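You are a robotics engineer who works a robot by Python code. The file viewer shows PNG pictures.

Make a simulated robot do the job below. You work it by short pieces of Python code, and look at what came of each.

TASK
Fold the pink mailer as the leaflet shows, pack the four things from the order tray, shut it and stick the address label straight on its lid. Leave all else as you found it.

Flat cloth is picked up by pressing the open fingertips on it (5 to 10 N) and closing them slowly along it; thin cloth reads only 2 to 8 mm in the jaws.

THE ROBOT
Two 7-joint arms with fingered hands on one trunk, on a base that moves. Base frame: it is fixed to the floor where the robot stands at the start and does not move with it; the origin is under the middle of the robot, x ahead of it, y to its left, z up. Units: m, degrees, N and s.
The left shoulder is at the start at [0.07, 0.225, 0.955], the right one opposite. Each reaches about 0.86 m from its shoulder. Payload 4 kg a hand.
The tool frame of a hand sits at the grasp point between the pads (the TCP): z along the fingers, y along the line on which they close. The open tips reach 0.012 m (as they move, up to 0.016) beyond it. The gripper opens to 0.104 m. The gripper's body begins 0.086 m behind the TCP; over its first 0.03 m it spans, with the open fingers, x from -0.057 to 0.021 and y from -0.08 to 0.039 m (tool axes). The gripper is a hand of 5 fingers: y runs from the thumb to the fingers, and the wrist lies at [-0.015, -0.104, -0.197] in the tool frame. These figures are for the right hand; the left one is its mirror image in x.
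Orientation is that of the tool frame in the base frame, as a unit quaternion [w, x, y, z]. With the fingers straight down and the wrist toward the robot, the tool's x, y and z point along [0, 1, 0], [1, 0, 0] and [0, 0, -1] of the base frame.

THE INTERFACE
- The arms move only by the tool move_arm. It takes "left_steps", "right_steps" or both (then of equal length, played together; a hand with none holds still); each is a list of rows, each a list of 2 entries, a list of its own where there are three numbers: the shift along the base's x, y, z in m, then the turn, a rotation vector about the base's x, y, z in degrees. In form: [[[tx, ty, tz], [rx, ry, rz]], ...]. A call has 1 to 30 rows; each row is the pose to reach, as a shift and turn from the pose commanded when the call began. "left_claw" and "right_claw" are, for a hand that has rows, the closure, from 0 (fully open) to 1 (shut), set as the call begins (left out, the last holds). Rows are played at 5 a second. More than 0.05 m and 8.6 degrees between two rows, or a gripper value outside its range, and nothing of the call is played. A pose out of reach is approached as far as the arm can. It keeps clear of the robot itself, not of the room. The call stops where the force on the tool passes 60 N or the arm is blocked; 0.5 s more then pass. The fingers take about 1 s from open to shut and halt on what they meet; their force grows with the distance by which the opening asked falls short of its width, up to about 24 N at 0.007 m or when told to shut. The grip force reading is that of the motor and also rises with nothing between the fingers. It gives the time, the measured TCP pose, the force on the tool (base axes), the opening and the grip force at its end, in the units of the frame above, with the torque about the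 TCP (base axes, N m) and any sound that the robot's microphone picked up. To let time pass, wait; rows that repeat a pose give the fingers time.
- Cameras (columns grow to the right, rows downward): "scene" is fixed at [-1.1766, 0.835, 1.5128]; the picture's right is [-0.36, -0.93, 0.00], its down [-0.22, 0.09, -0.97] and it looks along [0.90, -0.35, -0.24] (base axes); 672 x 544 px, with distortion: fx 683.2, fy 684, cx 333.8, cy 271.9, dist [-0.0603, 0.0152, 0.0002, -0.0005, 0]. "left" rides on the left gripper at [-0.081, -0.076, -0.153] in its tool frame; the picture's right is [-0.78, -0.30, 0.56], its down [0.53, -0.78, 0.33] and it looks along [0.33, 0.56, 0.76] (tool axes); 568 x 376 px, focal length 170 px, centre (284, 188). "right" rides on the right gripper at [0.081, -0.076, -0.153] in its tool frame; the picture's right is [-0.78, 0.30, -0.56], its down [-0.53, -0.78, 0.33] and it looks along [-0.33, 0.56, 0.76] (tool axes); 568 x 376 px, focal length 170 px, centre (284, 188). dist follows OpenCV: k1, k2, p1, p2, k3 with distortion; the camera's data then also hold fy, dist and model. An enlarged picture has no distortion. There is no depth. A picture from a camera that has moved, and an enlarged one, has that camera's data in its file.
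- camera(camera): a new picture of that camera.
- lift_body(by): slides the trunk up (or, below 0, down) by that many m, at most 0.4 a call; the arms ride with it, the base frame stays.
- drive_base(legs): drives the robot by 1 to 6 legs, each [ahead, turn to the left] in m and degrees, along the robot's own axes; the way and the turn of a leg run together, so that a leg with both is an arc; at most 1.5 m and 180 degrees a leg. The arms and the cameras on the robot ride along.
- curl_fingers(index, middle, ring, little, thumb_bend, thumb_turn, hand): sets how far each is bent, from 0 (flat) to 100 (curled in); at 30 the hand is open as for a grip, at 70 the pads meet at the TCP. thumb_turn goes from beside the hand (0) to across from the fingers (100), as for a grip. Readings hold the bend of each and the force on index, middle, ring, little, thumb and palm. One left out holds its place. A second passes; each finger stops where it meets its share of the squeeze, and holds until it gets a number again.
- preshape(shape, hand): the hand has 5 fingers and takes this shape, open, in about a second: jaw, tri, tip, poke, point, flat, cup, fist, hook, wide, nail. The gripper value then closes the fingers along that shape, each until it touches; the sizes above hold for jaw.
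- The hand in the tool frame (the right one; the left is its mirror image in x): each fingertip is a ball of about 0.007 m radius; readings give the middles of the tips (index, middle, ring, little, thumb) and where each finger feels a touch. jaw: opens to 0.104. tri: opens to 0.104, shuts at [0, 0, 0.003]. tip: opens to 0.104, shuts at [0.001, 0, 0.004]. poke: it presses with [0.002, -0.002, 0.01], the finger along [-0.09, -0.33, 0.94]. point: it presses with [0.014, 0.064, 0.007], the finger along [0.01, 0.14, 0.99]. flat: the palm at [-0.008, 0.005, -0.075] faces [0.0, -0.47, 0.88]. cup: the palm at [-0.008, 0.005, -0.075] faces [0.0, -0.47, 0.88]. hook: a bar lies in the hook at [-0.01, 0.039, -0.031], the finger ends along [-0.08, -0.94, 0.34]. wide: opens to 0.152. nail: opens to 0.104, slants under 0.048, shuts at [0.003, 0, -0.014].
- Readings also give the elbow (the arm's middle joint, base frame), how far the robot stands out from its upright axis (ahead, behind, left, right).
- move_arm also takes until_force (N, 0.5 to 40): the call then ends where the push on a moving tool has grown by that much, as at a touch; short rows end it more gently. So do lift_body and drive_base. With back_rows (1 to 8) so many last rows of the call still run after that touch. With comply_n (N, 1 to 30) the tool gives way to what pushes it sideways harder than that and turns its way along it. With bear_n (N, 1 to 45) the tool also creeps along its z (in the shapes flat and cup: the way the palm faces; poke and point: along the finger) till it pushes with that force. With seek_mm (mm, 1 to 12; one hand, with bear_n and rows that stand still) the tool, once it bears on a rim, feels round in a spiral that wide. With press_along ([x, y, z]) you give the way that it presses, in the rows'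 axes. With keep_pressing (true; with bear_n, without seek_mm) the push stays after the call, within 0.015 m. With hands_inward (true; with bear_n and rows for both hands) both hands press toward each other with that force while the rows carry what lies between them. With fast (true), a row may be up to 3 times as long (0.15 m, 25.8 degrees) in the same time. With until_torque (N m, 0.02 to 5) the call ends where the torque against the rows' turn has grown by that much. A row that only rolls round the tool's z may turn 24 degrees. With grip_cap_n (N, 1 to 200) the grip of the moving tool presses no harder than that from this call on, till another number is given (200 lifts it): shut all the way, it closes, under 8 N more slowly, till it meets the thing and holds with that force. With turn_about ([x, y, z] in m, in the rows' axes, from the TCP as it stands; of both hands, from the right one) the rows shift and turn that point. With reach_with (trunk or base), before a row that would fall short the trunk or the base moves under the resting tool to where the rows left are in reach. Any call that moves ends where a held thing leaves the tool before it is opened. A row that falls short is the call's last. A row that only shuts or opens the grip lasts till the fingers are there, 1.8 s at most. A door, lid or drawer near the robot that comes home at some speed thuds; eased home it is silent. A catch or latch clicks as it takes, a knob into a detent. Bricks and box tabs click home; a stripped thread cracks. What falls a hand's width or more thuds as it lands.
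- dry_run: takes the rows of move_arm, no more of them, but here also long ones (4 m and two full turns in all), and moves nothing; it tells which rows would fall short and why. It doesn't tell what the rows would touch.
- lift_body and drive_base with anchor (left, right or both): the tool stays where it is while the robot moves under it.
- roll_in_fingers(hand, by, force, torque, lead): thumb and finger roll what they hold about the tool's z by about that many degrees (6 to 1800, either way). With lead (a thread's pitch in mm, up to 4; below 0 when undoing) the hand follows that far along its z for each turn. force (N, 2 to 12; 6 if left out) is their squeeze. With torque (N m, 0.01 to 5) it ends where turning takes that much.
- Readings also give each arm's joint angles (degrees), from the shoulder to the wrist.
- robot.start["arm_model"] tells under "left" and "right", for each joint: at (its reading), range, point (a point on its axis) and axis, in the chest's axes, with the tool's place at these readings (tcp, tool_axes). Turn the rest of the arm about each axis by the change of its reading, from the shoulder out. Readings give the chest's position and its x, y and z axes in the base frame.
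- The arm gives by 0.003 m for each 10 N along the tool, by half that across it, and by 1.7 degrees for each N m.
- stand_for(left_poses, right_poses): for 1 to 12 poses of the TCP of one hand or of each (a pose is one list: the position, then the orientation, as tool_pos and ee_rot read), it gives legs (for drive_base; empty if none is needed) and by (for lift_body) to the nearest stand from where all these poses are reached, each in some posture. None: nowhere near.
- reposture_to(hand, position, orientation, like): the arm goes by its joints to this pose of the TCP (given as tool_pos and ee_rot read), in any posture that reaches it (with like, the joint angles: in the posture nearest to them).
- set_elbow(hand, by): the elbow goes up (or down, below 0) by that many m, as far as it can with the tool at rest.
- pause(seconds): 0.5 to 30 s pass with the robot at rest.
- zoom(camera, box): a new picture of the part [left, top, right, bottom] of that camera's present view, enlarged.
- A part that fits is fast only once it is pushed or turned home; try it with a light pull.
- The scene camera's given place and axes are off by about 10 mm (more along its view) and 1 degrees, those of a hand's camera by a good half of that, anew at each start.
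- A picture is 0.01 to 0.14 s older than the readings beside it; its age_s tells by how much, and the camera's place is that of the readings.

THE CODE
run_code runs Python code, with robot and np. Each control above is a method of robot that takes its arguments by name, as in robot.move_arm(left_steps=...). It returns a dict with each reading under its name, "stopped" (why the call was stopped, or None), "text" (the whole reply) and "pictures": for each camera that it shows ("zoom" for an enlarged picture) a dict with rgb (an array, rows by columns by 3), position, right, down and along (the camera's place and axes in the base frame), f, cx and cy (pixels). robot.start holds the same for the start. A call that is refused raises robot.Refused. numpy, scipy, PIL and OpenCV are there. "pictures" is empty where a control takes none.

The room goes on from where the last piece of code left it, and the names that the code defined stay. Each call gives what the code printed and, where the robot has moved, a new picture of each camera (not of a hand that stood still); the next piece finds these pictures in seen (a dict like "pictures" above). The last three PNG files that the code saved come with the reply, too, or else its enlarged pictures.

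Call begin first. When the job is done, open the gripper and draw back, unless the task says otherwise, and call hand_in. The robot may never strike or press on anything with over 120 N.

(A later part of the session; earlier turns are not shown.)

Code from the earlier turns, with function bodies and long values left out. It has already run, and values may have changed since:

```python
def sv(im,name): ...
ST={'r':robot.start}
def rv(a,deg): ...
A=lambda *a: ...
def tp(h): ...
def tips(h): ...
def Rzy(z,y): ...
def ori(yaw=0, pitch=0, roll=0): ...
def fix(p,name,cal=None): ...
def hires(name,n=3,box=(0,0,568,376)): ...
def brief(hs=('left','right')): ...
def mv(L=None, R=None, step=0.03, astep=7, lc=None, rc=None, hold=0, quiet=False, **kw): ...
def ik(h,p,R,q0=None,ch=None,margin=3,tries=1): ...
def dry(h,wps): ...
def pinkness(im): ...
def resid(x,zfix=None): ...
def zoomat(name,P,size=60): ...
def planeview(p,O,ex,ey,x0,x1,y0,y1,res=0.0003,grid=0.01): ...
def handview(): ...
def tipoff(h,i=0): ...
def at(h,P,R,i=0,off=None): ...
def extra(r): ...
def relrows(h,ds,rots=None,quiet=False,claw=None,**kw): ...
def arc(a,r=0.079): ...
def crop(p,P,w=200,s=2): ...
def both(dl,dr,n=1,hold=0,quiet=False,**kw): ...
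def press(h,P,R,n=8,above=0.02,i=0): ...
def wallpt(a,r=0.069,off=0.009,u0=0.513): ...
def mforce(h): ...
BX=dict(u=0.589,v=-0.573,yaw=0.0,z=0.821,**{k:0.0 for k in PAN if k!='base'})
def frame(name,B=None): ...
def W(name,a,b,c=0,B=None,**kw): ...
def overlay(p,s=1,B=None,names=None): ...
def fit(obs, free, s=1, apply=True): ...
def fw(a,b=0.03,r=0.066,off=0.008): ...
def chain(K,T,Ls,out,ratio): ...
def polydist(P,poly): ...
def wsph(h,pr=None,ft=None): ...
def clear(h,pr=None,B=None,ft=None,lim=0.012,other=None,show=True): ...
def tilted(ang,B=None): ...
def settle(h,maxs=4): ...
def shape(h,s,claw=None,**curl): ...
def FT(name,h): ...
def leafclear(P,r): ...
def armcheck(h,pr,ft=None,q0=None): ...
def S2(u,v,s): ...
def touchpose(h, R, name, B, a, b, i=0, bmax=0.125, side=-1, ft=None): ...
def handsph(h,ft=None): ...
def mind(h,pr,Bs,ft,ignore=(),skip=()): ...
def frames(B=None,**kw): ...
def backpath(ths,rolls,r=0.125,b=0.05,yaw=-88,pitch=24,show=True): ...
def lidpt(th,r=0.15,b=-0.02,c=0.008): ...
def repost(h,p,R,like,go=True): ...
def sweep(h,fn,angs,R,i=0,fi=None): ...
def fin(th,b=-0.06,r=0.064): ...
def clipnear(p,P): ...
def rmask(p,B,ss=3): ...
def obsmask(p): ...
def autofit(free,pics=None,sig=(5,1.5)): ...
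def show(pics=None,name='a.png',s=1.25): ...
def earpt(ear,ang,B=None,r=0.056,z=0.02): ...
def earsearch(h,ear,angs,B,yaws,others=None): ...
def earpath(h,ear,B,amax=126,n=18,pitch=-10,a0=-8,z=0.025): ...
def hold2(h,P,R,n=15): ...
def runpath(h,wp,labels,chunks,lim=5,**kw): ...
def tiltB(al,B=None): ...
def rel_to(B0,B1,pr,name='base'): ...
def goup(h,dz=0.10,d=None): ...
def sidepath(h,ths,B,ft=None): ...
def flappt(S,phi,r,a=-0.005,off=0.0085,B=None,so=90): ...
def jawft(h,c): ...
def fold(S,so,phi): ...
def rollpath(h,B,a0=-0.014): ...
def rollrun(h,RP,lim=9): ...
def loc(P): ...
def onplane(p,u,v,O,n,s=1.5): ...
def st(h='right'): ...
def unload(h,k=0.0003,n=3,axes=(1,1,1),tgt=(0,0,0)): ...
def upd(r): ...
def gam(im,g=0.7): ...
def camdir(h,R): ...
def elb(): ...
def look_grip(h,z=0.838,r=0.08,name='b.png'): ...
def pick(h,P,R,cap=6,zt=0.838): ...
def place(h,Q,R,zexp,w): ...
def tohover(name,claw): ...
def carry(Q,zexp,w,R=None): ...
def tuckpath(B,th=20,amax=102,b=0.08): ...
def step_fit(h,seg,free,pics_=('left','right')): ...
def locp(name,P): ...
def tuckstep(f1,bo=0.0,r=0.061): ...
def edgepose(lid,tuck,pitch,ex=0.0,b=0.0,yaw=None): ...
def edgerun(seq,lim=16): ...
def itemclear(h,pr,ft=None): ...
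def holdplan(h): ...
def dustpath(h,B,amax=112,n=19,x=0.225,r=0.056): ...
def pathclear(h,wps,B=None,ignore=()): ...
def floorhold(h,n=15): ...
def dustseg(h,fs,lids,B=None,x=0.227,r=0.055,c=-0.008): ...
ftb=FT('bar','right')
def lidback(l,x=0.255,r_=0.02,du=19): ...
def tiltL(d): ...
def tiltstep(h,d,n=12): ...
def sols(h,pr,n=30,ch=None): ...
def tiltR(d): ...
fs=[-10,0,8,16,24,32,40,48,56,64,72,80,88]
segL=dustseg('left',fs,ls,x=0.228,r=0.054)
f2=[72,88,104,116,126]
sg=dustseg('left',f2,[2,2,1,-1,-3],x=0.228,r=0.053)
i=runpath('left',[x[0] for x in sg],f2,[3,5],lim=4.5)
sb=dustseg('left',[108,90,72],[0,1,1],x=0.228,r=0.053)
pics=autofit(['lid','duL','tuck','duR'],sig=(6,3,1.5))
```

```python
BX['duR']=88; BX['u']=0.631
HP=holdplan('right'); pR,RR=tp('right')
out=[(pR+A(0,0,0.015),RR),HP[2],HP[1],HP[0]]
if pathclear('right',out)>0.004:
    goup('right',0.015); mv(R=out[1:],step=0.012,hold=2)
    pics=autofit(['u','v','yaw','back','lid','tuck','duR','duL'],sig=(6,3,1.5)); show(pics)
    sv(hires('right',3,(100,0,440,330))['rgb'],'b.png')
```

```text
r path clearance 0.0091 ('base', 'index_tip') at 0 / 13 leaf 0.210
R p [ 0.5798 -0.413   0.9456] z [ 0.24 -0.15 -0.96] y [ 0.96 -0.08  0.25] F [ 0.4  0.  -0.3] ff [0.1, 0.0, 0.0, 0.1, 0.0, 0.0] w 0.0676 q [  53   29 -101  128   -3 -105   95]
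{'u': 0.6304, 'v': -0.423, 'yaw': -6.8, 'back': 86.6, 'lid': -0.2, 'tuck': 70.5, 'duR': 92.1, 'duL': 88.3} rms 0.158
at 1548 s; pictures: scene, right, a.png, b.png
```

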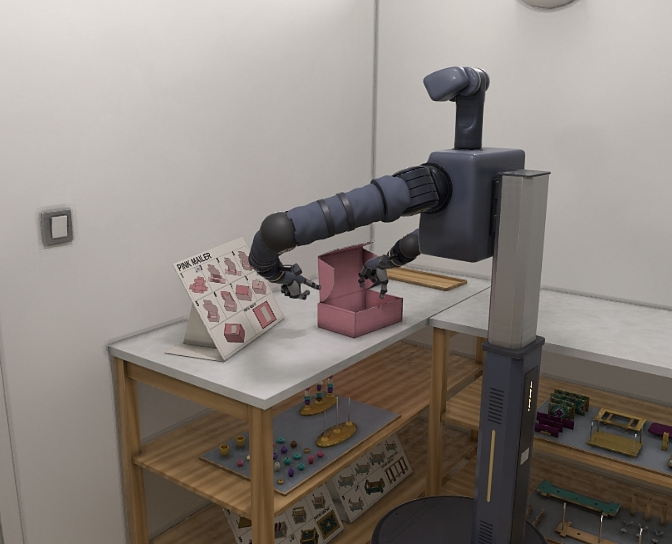

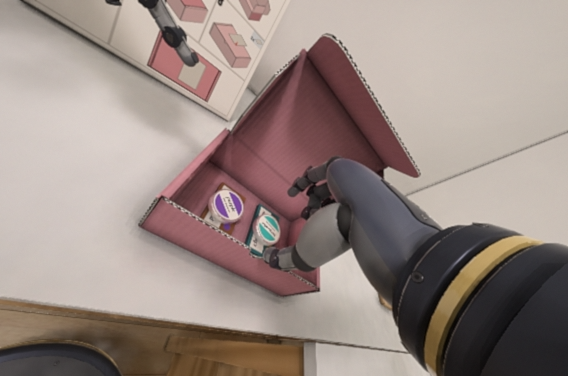

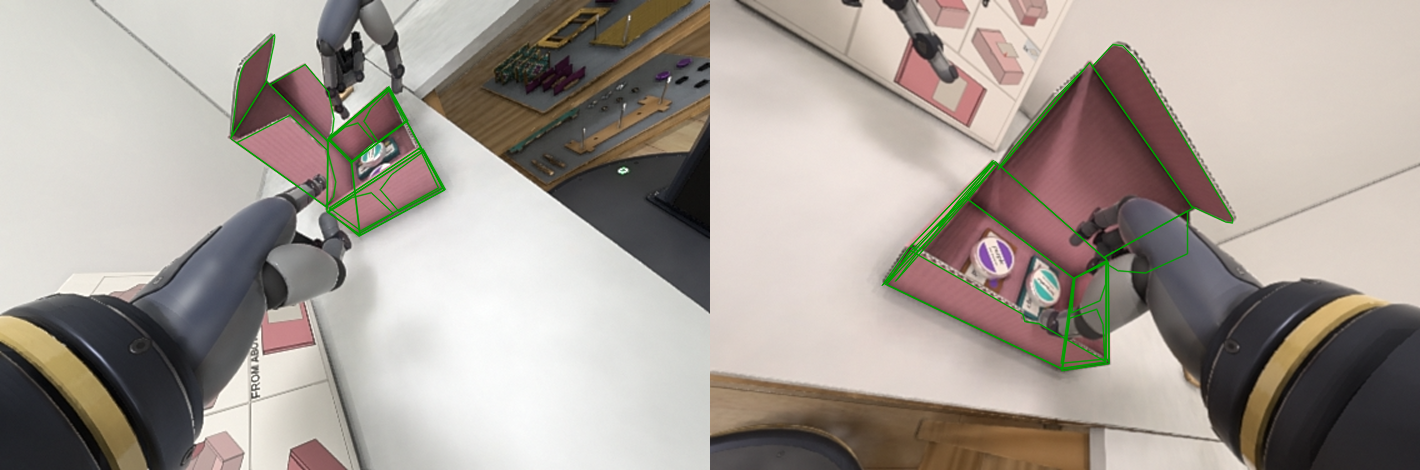

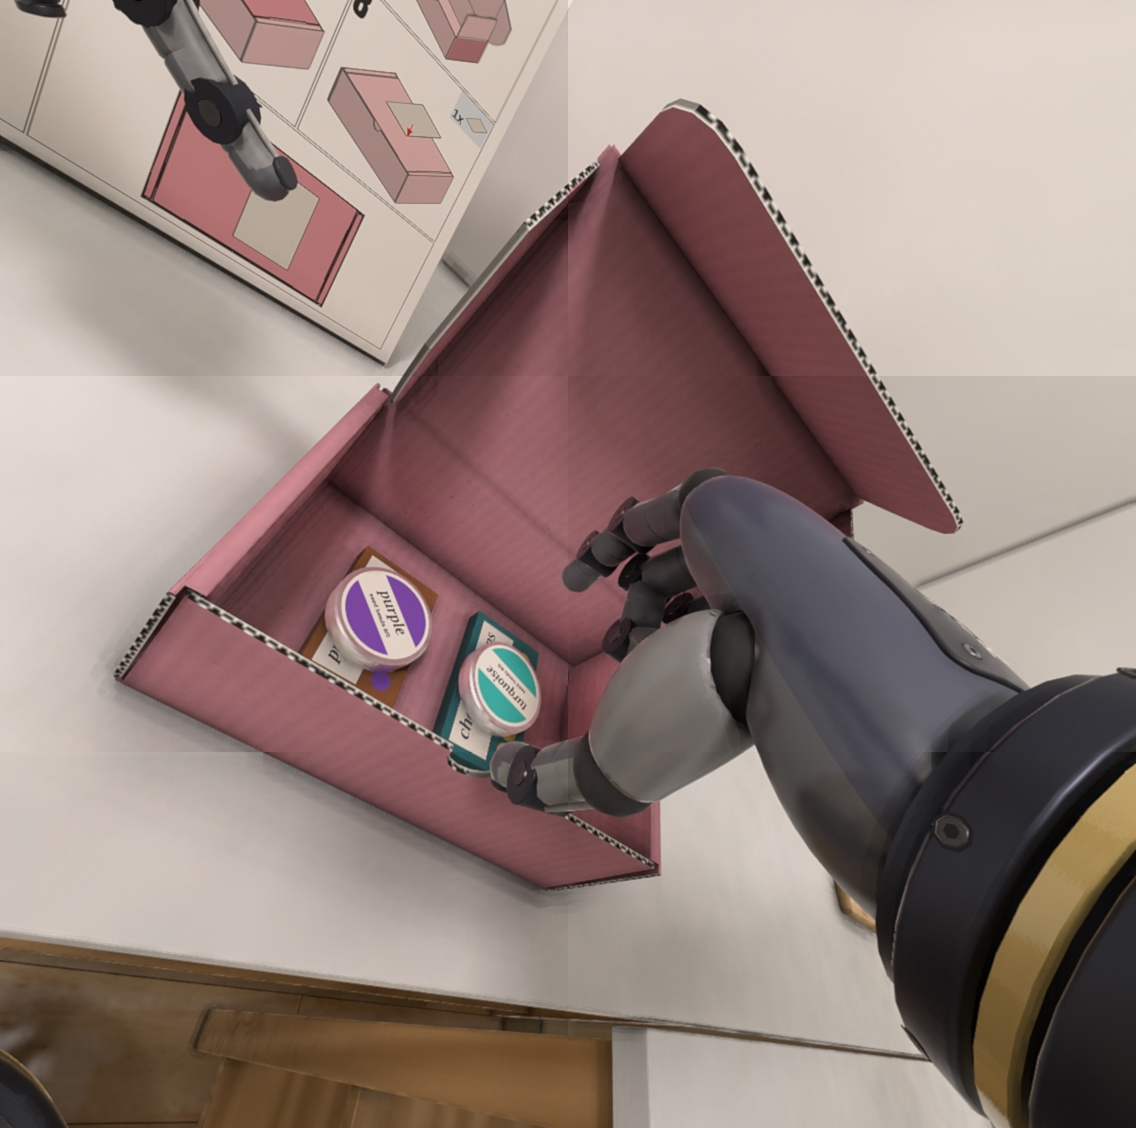

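```python
from scipy.optimize import brentq
BX.update(duR=89,duL=89)
CL=0.40; ftj=jawft('left',CL); print(ftj)
def closepose(lid,t,B=None,yaw=-20,roll=0,gap=0.0,pmin=-99,x=0.05,b0=-0.015,ft=None,cth=-0.009):
    B=dict(BX if B is None else B); B.update(lid=lid,tuck=t); ft=ftj if ft is None else ft
    P=W('tuck',0.304+x,b0,cth,B); Rl,tl=frame('lid',B)
    def pose(p): return at('left',P,rv([0,0,1],B['yaw'])@rv([0,1,0],-p)@ori(yaw,0,roll),off=ft[4])
    def g(p):
        pp,R=pose(p); return -(((pp+ft[:4]@R.T)-tl)@Rl)[:,2].max()-0.009-gap
    th=B['back']+lid-90
    p=brentq(g,th-75,th-5); return pose(max(p,pmin)),max(p,pmin),p,B
q0=None
for lid,t,pm in [(0,70,5),(15,74,8),(30,77,12),(45,78,18),(45,92,18),(48,106,-99),(63,106,-99),(70,106,-99)]:
    pr,p,pg,B=closepose(lid,t,pmin=pm); print(lid,t,'pitch %.0f (%.0f)'%(p,pg),np.round(pr[0],3),np.round(pr[1][:,2],2),'idx',np.round(((pr[0]+pr[1]@ftj[0])-frame('lid',B)[1])@frame('lid',B)[0],3))
    clear('left',pr,B,ftj,lim=0.010)
    ss=sols('left',pr,8); print('   ',[(round(m),np.round(q).astype(int).tolist()) for m,q,el in ss[:2]])
```

```text
[[-0.0058  0.0383  0.0036]
 [ 0.0113  0.0387  0.0037]
 [ 0.0274  0.0391 -0.0002]
 [ 0.0427  0.0375 -0.0156]
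 [-0.0001 -0.0396  0.0022]]
0 70 pitch 5 (-44) [ 0.71  -0.461  1.082] [ 0.09 -0.01 -1.  ] idx [ 0.338 -0.047 -0.027]
l tuck/thumb_tip:0
    [(4, [56, -1, -60, 95, -160, 91, -136]), (3, [35, -20, -35, 95, -8, -94, 14])]
15 74 pitch 8 (-27) [ 0.665 -0.456  1.066] [ 0.14 -0.02 -0.99] idx [ 0.32  -0.047 -0.025]
l tuck/thumb_tip:1
    [(31, [79, 8, -91, 105, 35, -82, 76]), (26, [91, 6, -102, 105, -138, 74, -93])]
30 77 pitch 12 (-11) [ 0.626 -0.451  1.04 ] [ 0.21 -0.02 -0.98] idx [ 0.305 -0.047 -0.022]
l tuck/thumb_tip:0
    [(25, [66, 7, -88, 112, 19, -90, 75]), (23, [100, 0, -117, 112, 38, -72, 107])]
45 78 pitch 18 (5) [ 0.596 -0.448  1.008] [ 0.31 -0.04 -0.95] idx [ 0.293 -0.047 -0.018]
l tuck/thumb_tip:0 lid/index_tip:10
    [(21, [61, 7, -96, 115, 6, -94, 80]), (20, [91, -3, -119, 115, 25, -85, 111])]
45 92 pitch 18 (9) [ 0.601 -0.448  0.997] [ 0.31 -0.04 -0.95] idx [ 0.281 -0.047 -0.014]
l tuck/thumb_tip:0 lid/index_tip:6
    [(23, [51, 7, -88, 114, -1, -92, 70]), (10, [104, -13, -131, 114, -149, 75, -52])]
48 106 pitch 12 (12) [ 0.607 -0.449  0.977] [ 0.21 -0.03 -0.98] idx [ 0.26  -0.047 -0.009]
l tuck/thumb_tip:0 lid/index_tip:1 lid/middle_tip:6
    [(26, [78, 3, -111, 110, 22, -82, 98]), (6, [0, -17, -44, 110, -29, -75, 11])]
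63 106 pitch 27 (27) [ 0.59  -0.447  0.948] [ 0.46 -0.05 -0.89] idx [ 0.26  -0.047 -0.009]
l lid/index_tip:1 tuck/thumb_tip:1 lid/middle_tip:6
    [(28, [15, 5, -70, 109, -37, -73, 47]), (25, [10, 2, -65, 109, -39, -69, 42])]
70 106 pitch 34 (34) [ 0.585 -0.446  0.933] [ 0.56 -0.07 -0.82] idx [ 0.26  -0.047 -0.009]
l tuck/thumb_tip:0 lid/index_tip:1 front/thumb_tip:5 lid/middle_tip:6
    []
at 1548 s; pictures: none, as the robot has not moved
```

```python
pre0=(W('base',-0.07,-0.19,0.14),ori(50+BX['yaw'],12,0)); pre=(W('base',-0.075,-0.05,0.125),ori(30+BX['yaw'],14,0))
side=(A(0.64,-0.73,0.95),ori(72,12,0))
pathclear('right',[pre,pre0,side]); dry('right',[pre,pre0,side])
mv(R=[pre,pre0,side],step=0.015,astep=6,hold=1); elb()
shape('right','point',index=0,thumb_bend=100,thumb_turn=100)
res=[]; B45=dict(BX,lid=45,tuck=80,back=90); B63=dict(BX,lid=63,tuck=105,back=90); fr=[frames(B45),frames(B63)]
for b in (-0.03,-0.05):
  for yw in (80,90,100):
    for pt in (0,10,20,30):
      for rl in (-25,-15,-8,0,8,15,25):
        R=ori(yw+BX['yaw'],pt,rl); pr=at('right',W('back',0.076+0.064,b,-0.009,B45),R,off=ftb[0])
        d=mind('right',pr,fr,ftb,ignore=('index_tip',),skip=('back',))
        wr=pr[0]+R@A(-0.015,-0.104,-0.197); res.append((d[0],b,yw,pt,rl,d[1:],round(float(np.linalg.norm(wr-A(0.236,-0.534,1.3116))),3)))
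res=[r for r in res if r[-1]<0.635]; res.sort(key=lambda r:-r[0])
for r in res[:12]: print(np.round(r[0],4),r[1:])
```

```text
r path clearance 0.0304 ('front', 'thumb_tip') at 0 / 33 leaf 0.292
every row is in reach
right fingertips at the last pose, as now bent (base frame): [[0.925, -0.22, 0.955], [0.948, -0.271, 0.997], [0.964, -0.271, 1.003], [0.976, -0.27, 1.009], [0.946, -0.298, 0.939]]
R p [ 0.6425 -0.7308  0.9504] z [ 0.06  0.2  -0.98] y [0.31 0.93 0.21] F [-0.8 -0.5  0.8] ff [0.0, 0.0, 0.0, 0.1, 0.0, 0.0] w 0.0676 q [  76   70 -107   73  152  -59 -104]
elbows [array([0.468, 0.161, 1.228]), array([ 0.341, -0.848,  1.274])] chest z 1.3129
0.0058 (-0.05, 100, 0, 15, ('lid', 'index_tip'), 0.633)
0.0058 (-0.03, 100, 0, 15, ('lid', 'index_tip'), 0.631)
0.0051 (-0.05, 100, 10, 8, ('back', 'index'), 0.634)
0.0051 (-0.03, 100, 10, 8, ('back', 'index'), 0.631)
0.0046 (-0.05, 100, 0, 8, ('lid', 'index_tip'), 0.613)
0.0046 (-0.03, 100, 0, 8, ('lid', 'index_tip'), 0.611)
0.0033 (-0.05, 100, 10, 0, ('back', 'index'), 0.617)
0.0033 (-0.03, 100, 10, 0, ('back', 'index'), 0.613)
0.0028 (-0.05, 100, 0, 0, ('back', 'index'), 0.591)
0.0028 (-0.03, 100, 0, 0, ('back', 'index'), 0.589)
0.0021 (-0.05, 100, 20, -8, ('back', 'index'), 0.633)
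0.0021 (-0.03, 100, 20, -8, ('back', 'index'), 0.629)
at 1561 s; pictures: scene, right
```

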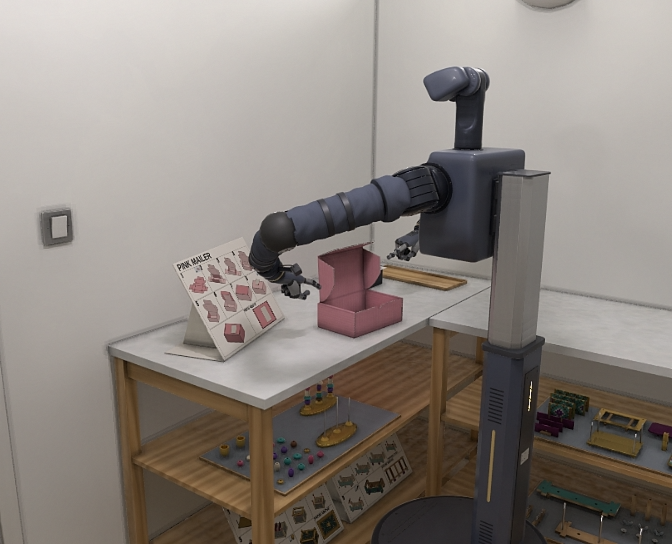

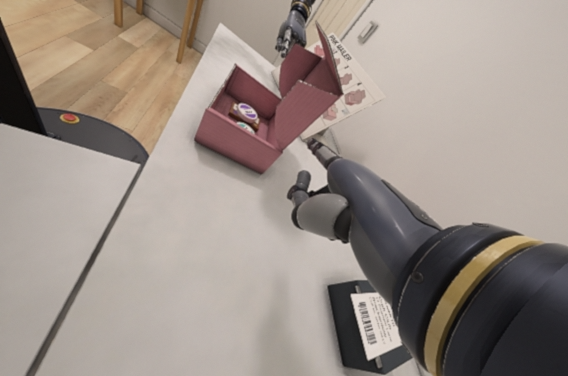

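```python
mv(R=[(A(0.69,-0.70,0.93),ori(86,5,4))],step=0.015,hold=1,quiet=True)
pL,RL=tp('left'); mv(L=[(pL+A(-0.03,0.0,0.06),ori(-70,12,0))],step=0.015,hold=1,quiet=True)
shape('left','jaw',claw=CL); print(np.array(ST['r']['left_fingertips']))
ftj=np.array(ST['r']['left_fingertips'])
pics=autofit(['u','v','yaw','back','lid','tuck'],sig=(4,1.5)); show(pics)
P1=[closepose(l,t,pmin=pm) for l,t,pm in [(0,70,5),(15,74,8),(30,77,12),(45,78,18),(45,92,18),(48,106,-99),(63,106,-99),(70,106,-99)]]
w0=P1[0][0]; up=(w0[0]+A(-0.005,0,0.025),w0[1])
ap=[(A(0.62,-0.26,1.09),ori(-50,12,0)),(up[0]+A(-0.03,0.08,0.005),ori(-35,8,0)),up]
pathclear('left',ap); dry('left',ap+[p[0] for p in P1]); elb()
```

```text
[[-0.0061  0.0372  0.004 ]
 [ 0.0108  0.038   0.0038]
 [ 0.0269  0.0391 -0.0004]
 [ 0.043   0.0416 -0.0123]
 [-0.0006 -0.0386  0.0037]]
{'u': 0.6301, 'v': -0.4245, 'yaw': -7.3, 'back': 88.0, 'lid': -2.2, 'tuck': 70.5} rms 0.167
l path clearance 0.0158 ('tuck', 'thumb_tip') at 29 / 32 leaf 0.195
every row is in reach
left fingertips at the last pose, as now bent (base frame): [[0.764, -0.06, 0.95], [0.762, -0.044, 0.954], [0.757, -0.029, 0.961], [0.75, -0.017, 0.975], [0.7, -0.056, 0.908]]
elbows [array([0.427, 0.199, 1.274]), array([ 0.427, -0.798,  1.253])] chest z 1.3132
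at 1570 s; pictures: scene, right, left, a.png
```

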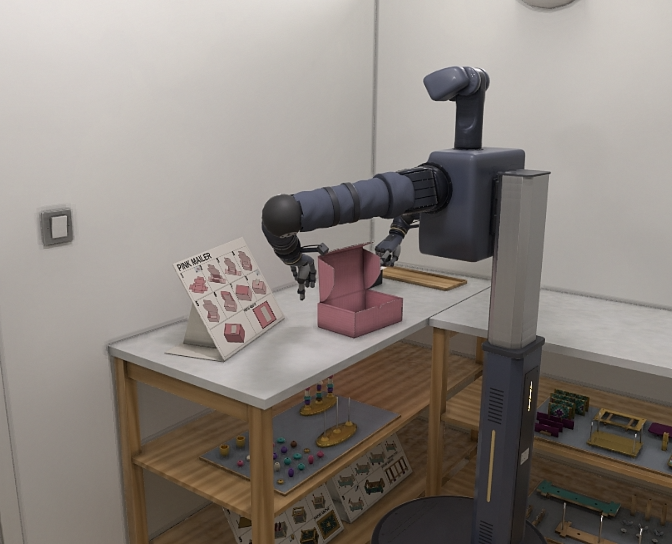

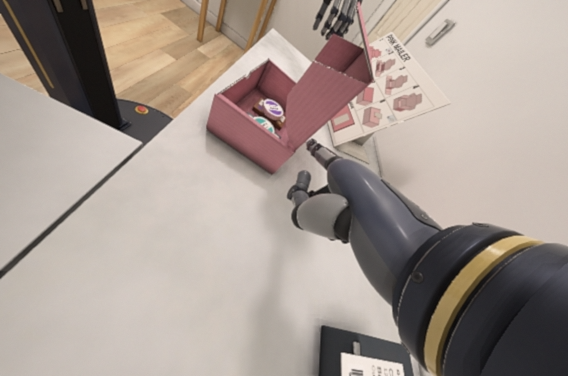

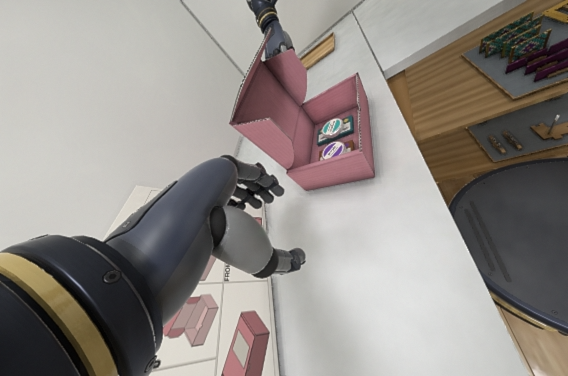

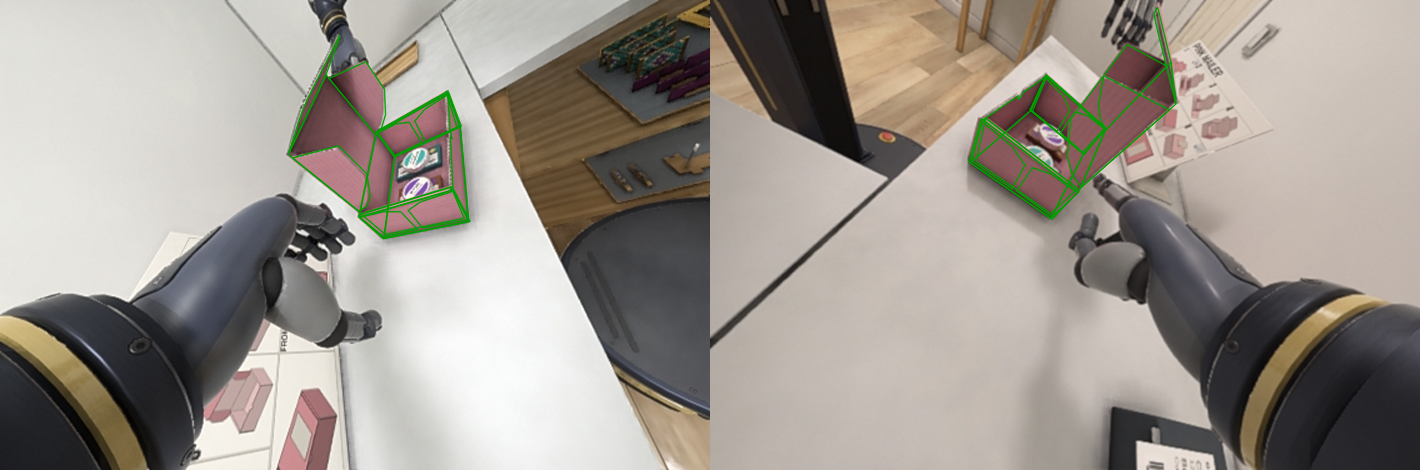

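```python
upd(robot.set_elbow(hand='left',by=-0.12)); elb(); brief(['left'])
r=dry('left',ap+[p[0] for p in P1])
mv(L=ap,step=0.015,astep=6,hold=2); elb()
pics=autofit(['lid','tuck'],sig=(4,1.5)); show(pics); print(locp('tuck',tips('left')[4]))
```

```text
elbows [array([0.372, 0.183, 1.153]), array([ 0.424, -0.804,  1.258])] chest z 1.3135
L p [ 0.6454 -0.1614  0.9896] z [ 0.07 -0.2  -0.98] y [ 0.33 -0.92  0.21] F [-0.3 -0.6  0.3] ff [0.0, 0.1, 0.0, 0.1, 0.0, 0.1] w 0.062 q [ 24  59 -38 114  86 -50 -35]
every row is in reach
left fingertips at the last pose, as now bent (base frame): [[0.764, -0.06, 0.95], [0.761, -0.044, 0.954], [0.757, -0.029, 0.961], [0.75, -0.017, 0.975], [0.7, -0.056, 0.908]]
L p [ 0.7004 -0.4605  1.1078] z [ 0.09 -0.01 -1.  ] y [ 0.89 -0.45  0.08] F [-0.7  0.1  0.5] ff [0.0, 0.0, 0.0, 0.1, 0.1, 0.1] w 0.062 q [ 59   0 -60  97  24 -94  47]
elbows [array([ 0.555, -0.128,  1.156]), array([ 0.428, -0.802,  1.256])] chest z 1.3133
{'lid': -2.1, 'tuck': 68.0} rms 0.216
[ 0.3729 -0.0145 -0.0246]
at 1577 s; pictures: scene, left, a.png
```

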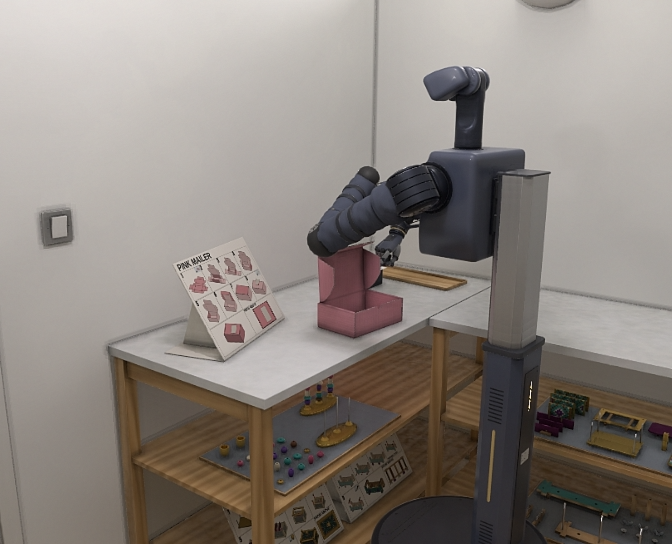

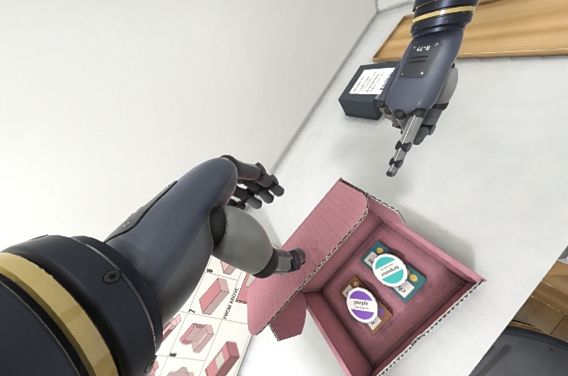

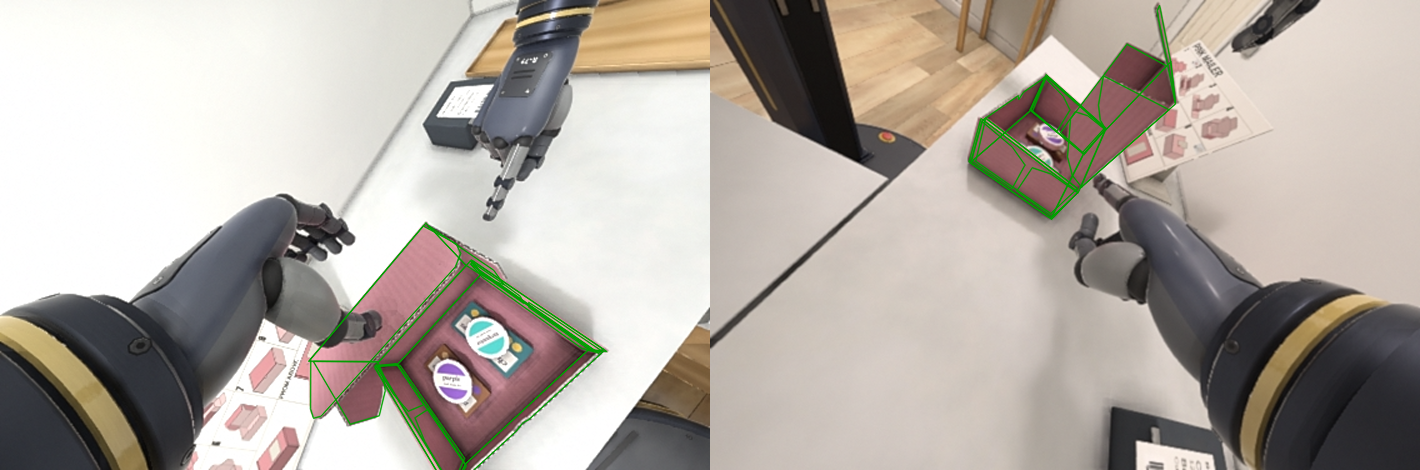

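```python
pics=autofit(['duR','duL'],pics,sig=(3,1.2))
z=fix(robot.zoom(camera='left',box=[320,165,440,245])['pictures']['zoom'],'left'); z2=fix(robot.zoom(camera='left',box=[230,275,350,355])['pictures']['zoom'],'left')
sv(np.vstack([np.hstack([z['rgb'],overlay(z,1)]),np.hstack([z2['rgb'],overlay(z2,1)])]),'a.png')
```

```text
{'duR': 86.0, 'duL': 87.4} rms 0.237
at 1577 s; pictures: a.png
```

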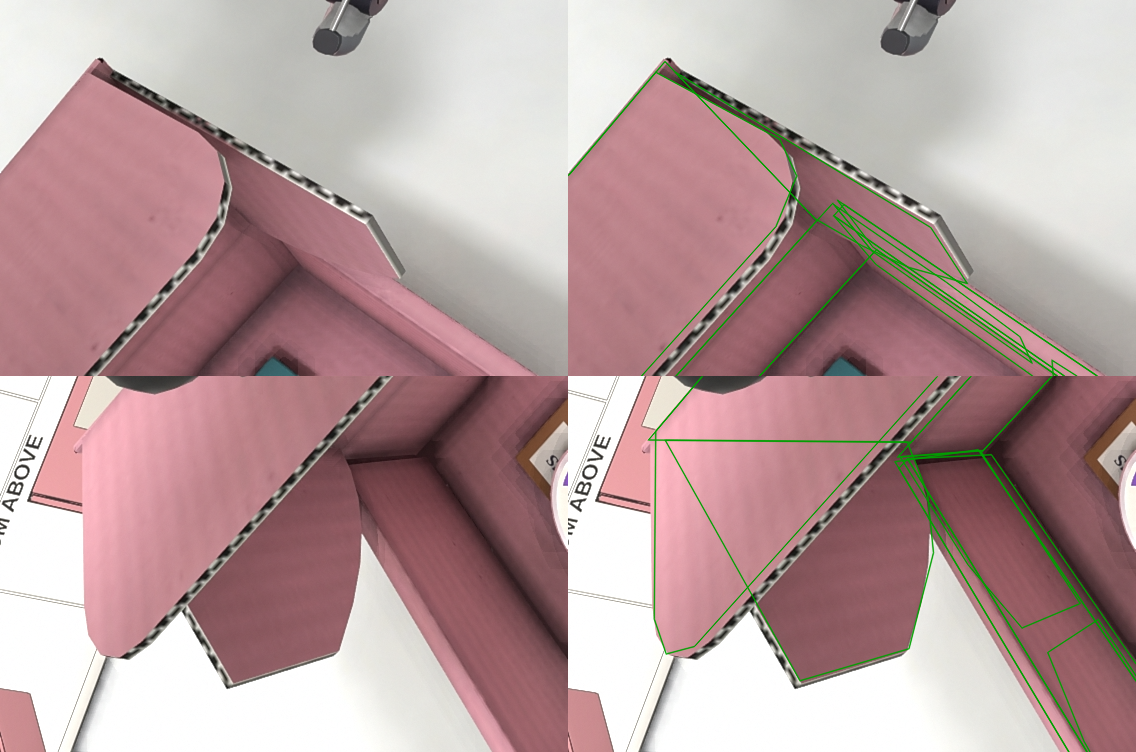

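```python
BX['tuck']=70
def cp(l,t,**kw): 
    kw.setdefault('pmin',float(np.interp(l,[0,30,45],[5,12,17]))); return closepose(l,t,**kw)[0]
mv(L=[cp(-5,69)],step=0.008,hold=1,quiet=True)
LS=[(-2,70),(3,71),(8,72),(13,73),(18,74),(24,75)]
i=runpath('left',[cp(*x) for x in LS],[x[0] for x in LS],[2,4,6],lim=3.5)
BX.update(lid=LS[i-1][0],tuck=LS[i-1][1])
pics=autofit(['u','v','yaw','lid','tuck'],sig=(8,4,1.5)); show(pics); print(locp('tuck',tips('left')[4]))
```

```text
3 [0.2 0.1 0.4] [0.0, 0.0, 0.0, 0.1, 0.6, 0.0] other [ 0.2 -0.6  0.4]
13 [-0.5  0.1  0.4] [0.1, 0.0, 0.0, 0.0, 0.8, 0.1] other [1.3 0.1 0.2]
24 [0.1 0.1 1.5] [0.5, 0.0, 0.0, 0.0, 1.2, 0.1] other [-0.4  0.4  0.5]
{'u': 0.629, 'v': -0.4258, 'yaw': -7.7, 'lid': 16.8, 'tuck': 83.3} rms 0.152
[ 0.3734 -0.0127 -0.0059]
at 1583 s; pictures: scene, left, a.png
```

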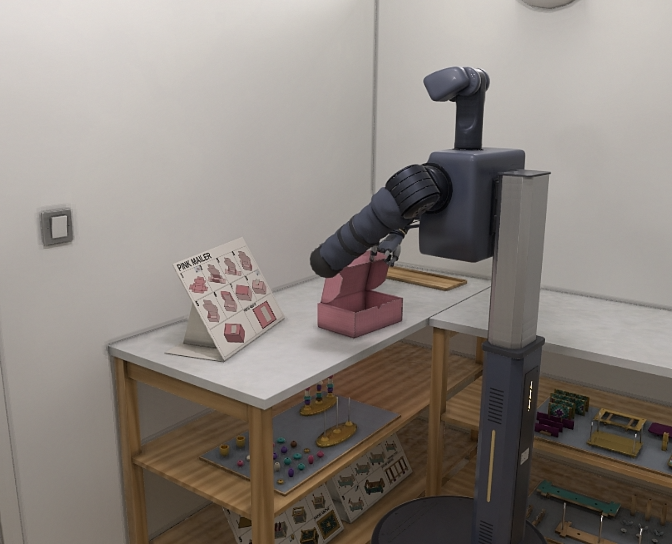

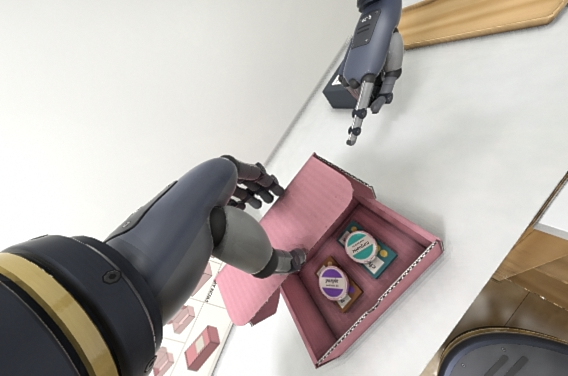

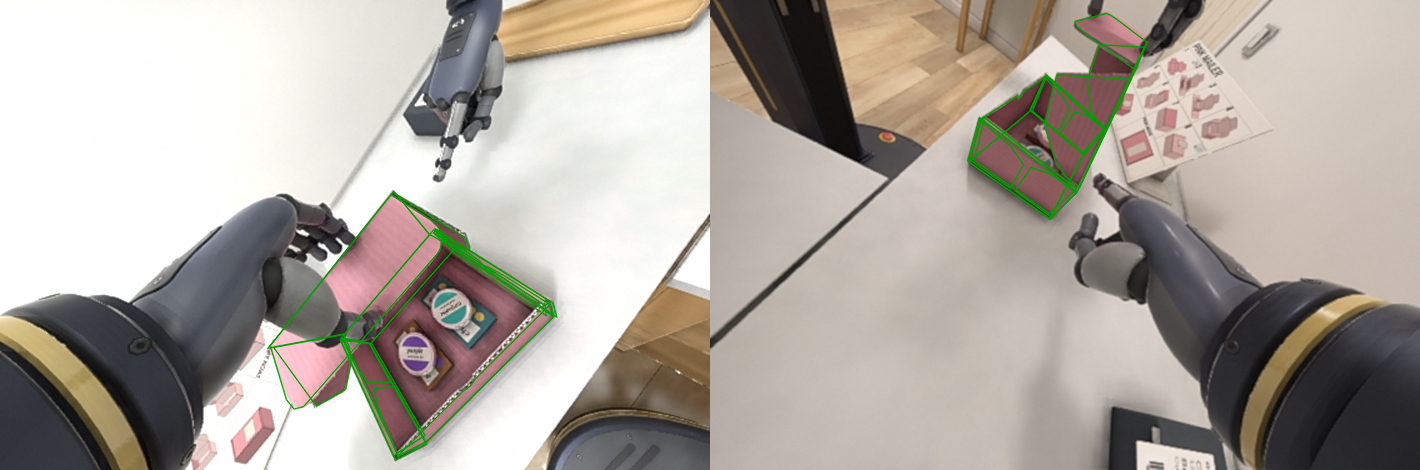

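```python
def cq(l,t,**kw): kw.setdefault('x',0.047); return closepose(l,t,**kw)
for l,t in [(12,76),(17,84),(25,85),(35,86),(45,87)]:
    pr,p,pg,B=cq(l,t); print(l,t,round(p),np.round(pr[0],3),end=' '); clear('left',pr,B,ftj,lim=0.008)
pL,RL=tp('left')
re=[cp(14,77,x=0.055),cq(12,74,gap=0.006,pmin=-8)[0],cq(13,78,gap=0.003)[0]]
dry('left',re+[cq(l,t)[0] for l,t in [(17,84),(25,85),(35,86),(45,87)]])
```

```text
12 76 -31 [ 0.665 -0.459  1.044] l tuck/thumb_tip:0 lid/index_tip:1 lid/middle_tip:6
17 84 -23 [ 0.652 -0.457  1.035] l lid/index_tip:1 tuck/thumb_tip:1 lid/middle_tip:6
25 85 -14 [ 0.634 -0.454  1.026] l lid/index_tip:1 tuck/thumb_tip:1 lid/middle_tip:6
35 86 -4 [ 0.614 -0.452  1.011] l lid/index_tip:1 tuck/thumb_tip:1 lid/middle_tip:6
45 87 6 [ 0.597 -0.449  0.993] l tuck/thumb_tip:0 lid/index_tip:1 lid/middle_tip:6
every row is in reach
left fingertips at the last pose, as now bent (base frame): [[0.785, -0.051, 0.992], [0.784, -0.034, 0.993], [0.783, -0.018, 0.998], [0.782, -0.002, 1.01], [0.708, -0.052, 0.986]]
at 1583 s; pictures: scene
```

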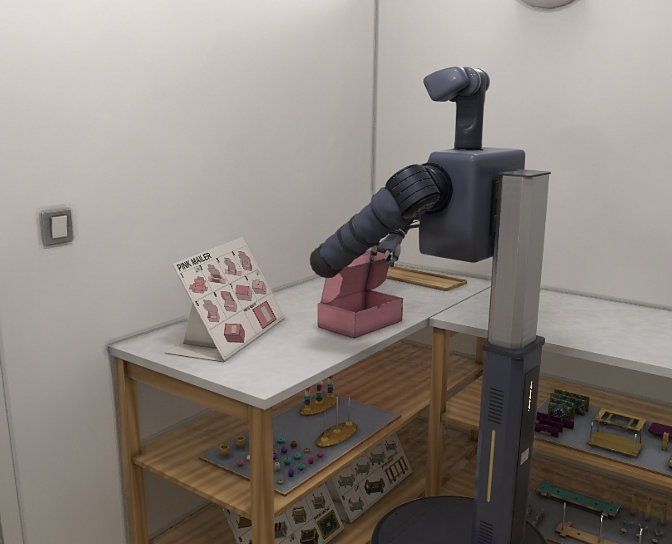

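```python
mv(L=[cp(14,74),cp(5,71),cp(-1,67)],step=0.008,hold=3)
BX.update(lid=5,tuck=72)
pics=autofit(['u','v','yaw','lid','tuck'],sig=(8,4,1.5)); show(pics); print(locp('tuck',tips('left')[4]))
```

```text
L p [ 0.7085 -0.4643  1.0852] z [ 0.09 -0.02 -1.  ] y [ 0.88 -0.47  0.09] F [-0.4  0.6  0.1] ff [0.1, 0.0, 0.0, 0.1, 0.1, 0.0] w 0.062 q [ 58   1 -62  95  23 -90  46]
{'u': 0.6329, 'v': -0.427, 'yaw': -7.3, 'lid': 7.5, 'tuck': 70.8} rms 0.230
[ 0.3308 -0.0144 -0.0243]
at 1586 s; pictures: scene, left, a.png
```

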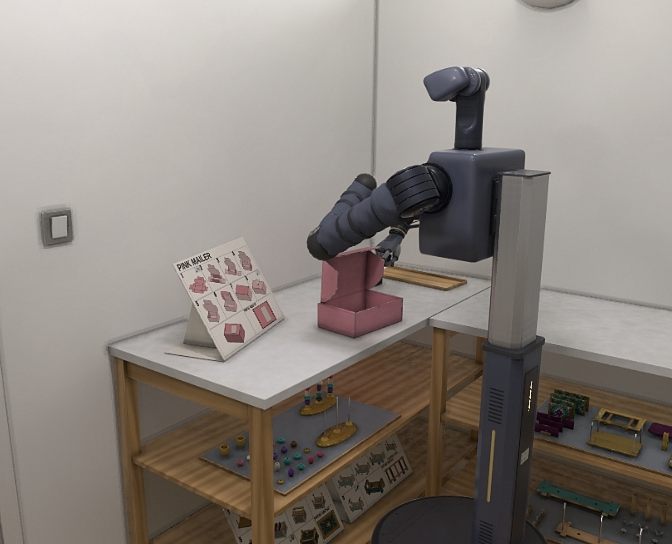

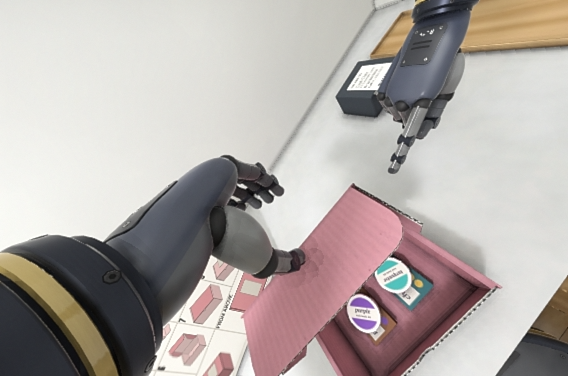

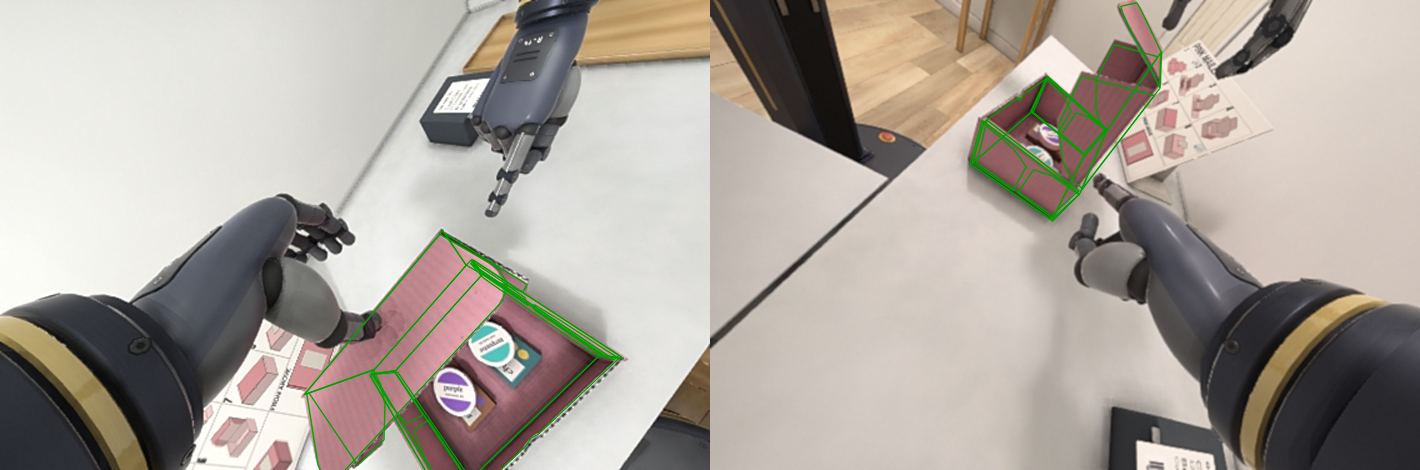

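```python
BX.update(u=0.6305,v=-0.4258)
re=[cq(7,70,cth=-0.016,pmin=-10)[0],cq(7,70,cth=-0.013,gap=0.004,pmin=-30)[0]]
LS=[(8,74),(12,78),(17,81),(23,83),(30,84)]
print(pathclear('left',re)); r=dry('left',re+[cq(*x)[0] for x in LS])
if 'every row' in r['text']:
    mv(L=re,step=0.008,astep=5,hold=1); elb()
    i=runpath('left',[cq(*x)[0] for x in LS],[x[0] for x in LS],[2,3,4,5],lim=3.5)
    BX.update(lid=LS[i-1][0],tuck=LS[i-1][1])
    pics=autofit(['u','v','yaw','lid','tuck'],sig=(8,4,1.5)); show(pics); print(locp('tuck',tips('left')[4]),locp('lid',tips('left')[0]))
```

```text
l path clearance 0.0061 ('tuck', 'thumb_tip') at 7 / 8 leaf 0.242
0.0060563459225159025
every row is in reach
left fingertips at the last pose, as now bent (base frame): [[0.808, -0.04, 1.01], [0.806, -0.023, 1.009], [0.806, -0.007, 1.012], [0.808, 0.01, 1.023], [0.732, -0.041, 1.023]]
L p [ 0.6823 -0.4607  1.0584] z [-0.49  0.07 -0.87] y [ 0.76 -0.44 -0.47] F [ 0.9 -0.7  0.7] ff [0.1, 0.0, 0.1, 0.1, 0.0, 0.0] w 0.062 q [ 70  -2 -66  70  62 -92  44]
elbows [array([ 0.579, -0.142,  1.207]), array([ 0.426, -0.801,  1.253])] chest z 1.3128
12 [ 0.3 -0.   1.1] [0.1, 0.1, 0.1, 0.0, 0.9, 0.0] other [1.3 0.8 0.1]
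17 [0.4 0.2 1.1] [0.8, 0.1, 0.0, 0.0, 1.4, 0.0] other [-0.3 -0.5  0.1]
23 [ 0.2 -1.   2.5] [0.9, 0.0, 0.0, 0.0, 2.0, 0.0] other [-0.3 -0.9  0. ]
30 [-0.3 -0.9  2.6] [1.2, 0.0, 0.0, 0.0, 2.0, 0.0] other [ 0.1 -0.6 -0.8]
{'u': 0.6303, 'v': -0.4244, 'yaw': -8.4, 'lid': 30.6, 'tuck': 82.7} rms 0.246
[ 0.3419 -0.0191 -0.0062] [ 0.2779 -0.0445 -0.0087]
at 1594 s; pictures: scene, left, a.png
```

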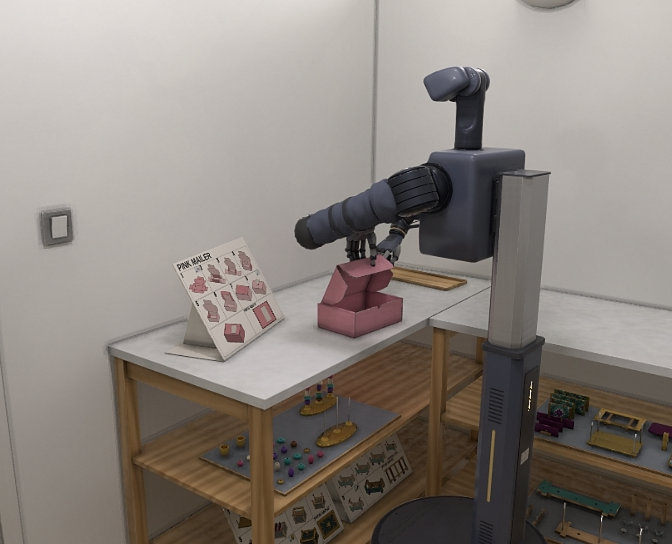

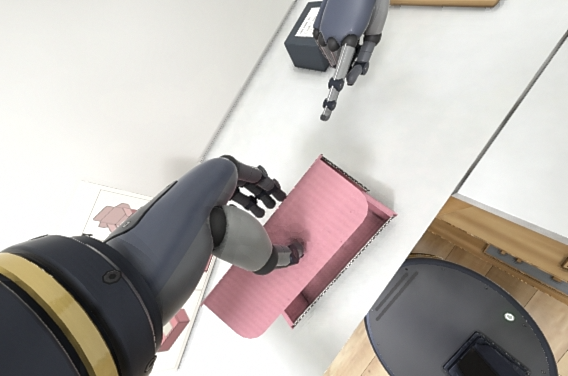

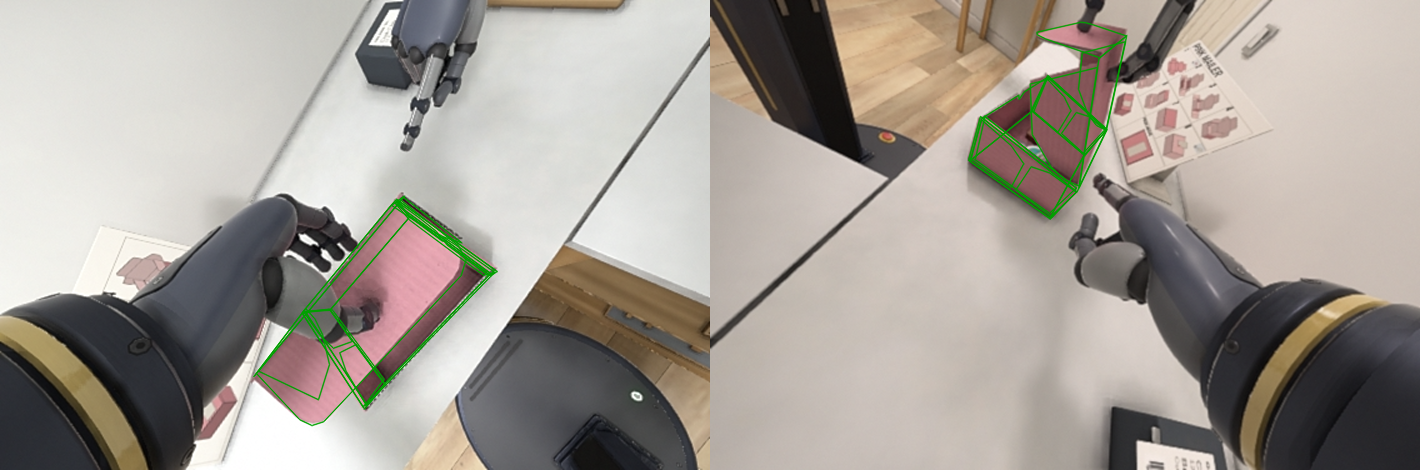

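```python
BX.update(u=0.6305,v=-0.4255,yaw=-7.6)
LS=[(34,84),(38,84),(42,84)]
i=runpath('left',[cq(*x)[0] for x in LS],[x[0] for x in LS],[1,2,3],lim=4)
BX.update(lid=LS[i-1][0],tuck=LS[i-1][1])
pics=autofit(['u','v','yaw','lid','tuck'],sig=(6,3,1.5)); show(pics); print(locp('tuck',tips('left')[4]),locp('lid',tips('left')[0]))
z=robot.zoom(camera='scene',box=[300,250,420,345])['pictures']['zoom']['rgb']; z2=robot.zoom(camera='right',box=[190,40,340,180])['pictures']['zoom']['rgb']
H_=max(z.shape[0],z2.shape[0]); sv(np.hstack([np.pad(a_,((0,H_-a_.shape[0]),(0,0),(0,0))) for a_ in (z,z2)]),'b.png')
```

```text
34 [ 0.8 -1.   2.6] [1.9, 0.0, 0.0, 0.0, 1.7, 0.0] other [-0.7  0.1 -0.3]
38 [ 0.5 -0.8  3. ] [1.5, 0.1, 0.0, 0.0, 1.8, 0.1] other [-0.4 -0.  -0.1]
42 [-0.6 -0.3  3.4] [1.6, 0.1, 0.0, 0.1, 2.3, 0.0] other [-0.8 -0.3 -0.1]
{'u': 0.6294, 'v': -0.4235, 'yaw': -8.1, 'lid': 42.4, 'tuck': 86.5} rms 0.202
[ 0.3447 -0.0192 -0.0083] [ 0.2767 -0.0462 -0.0066]
at 1596 s; pictures: scene, left, a.png, b.png
```

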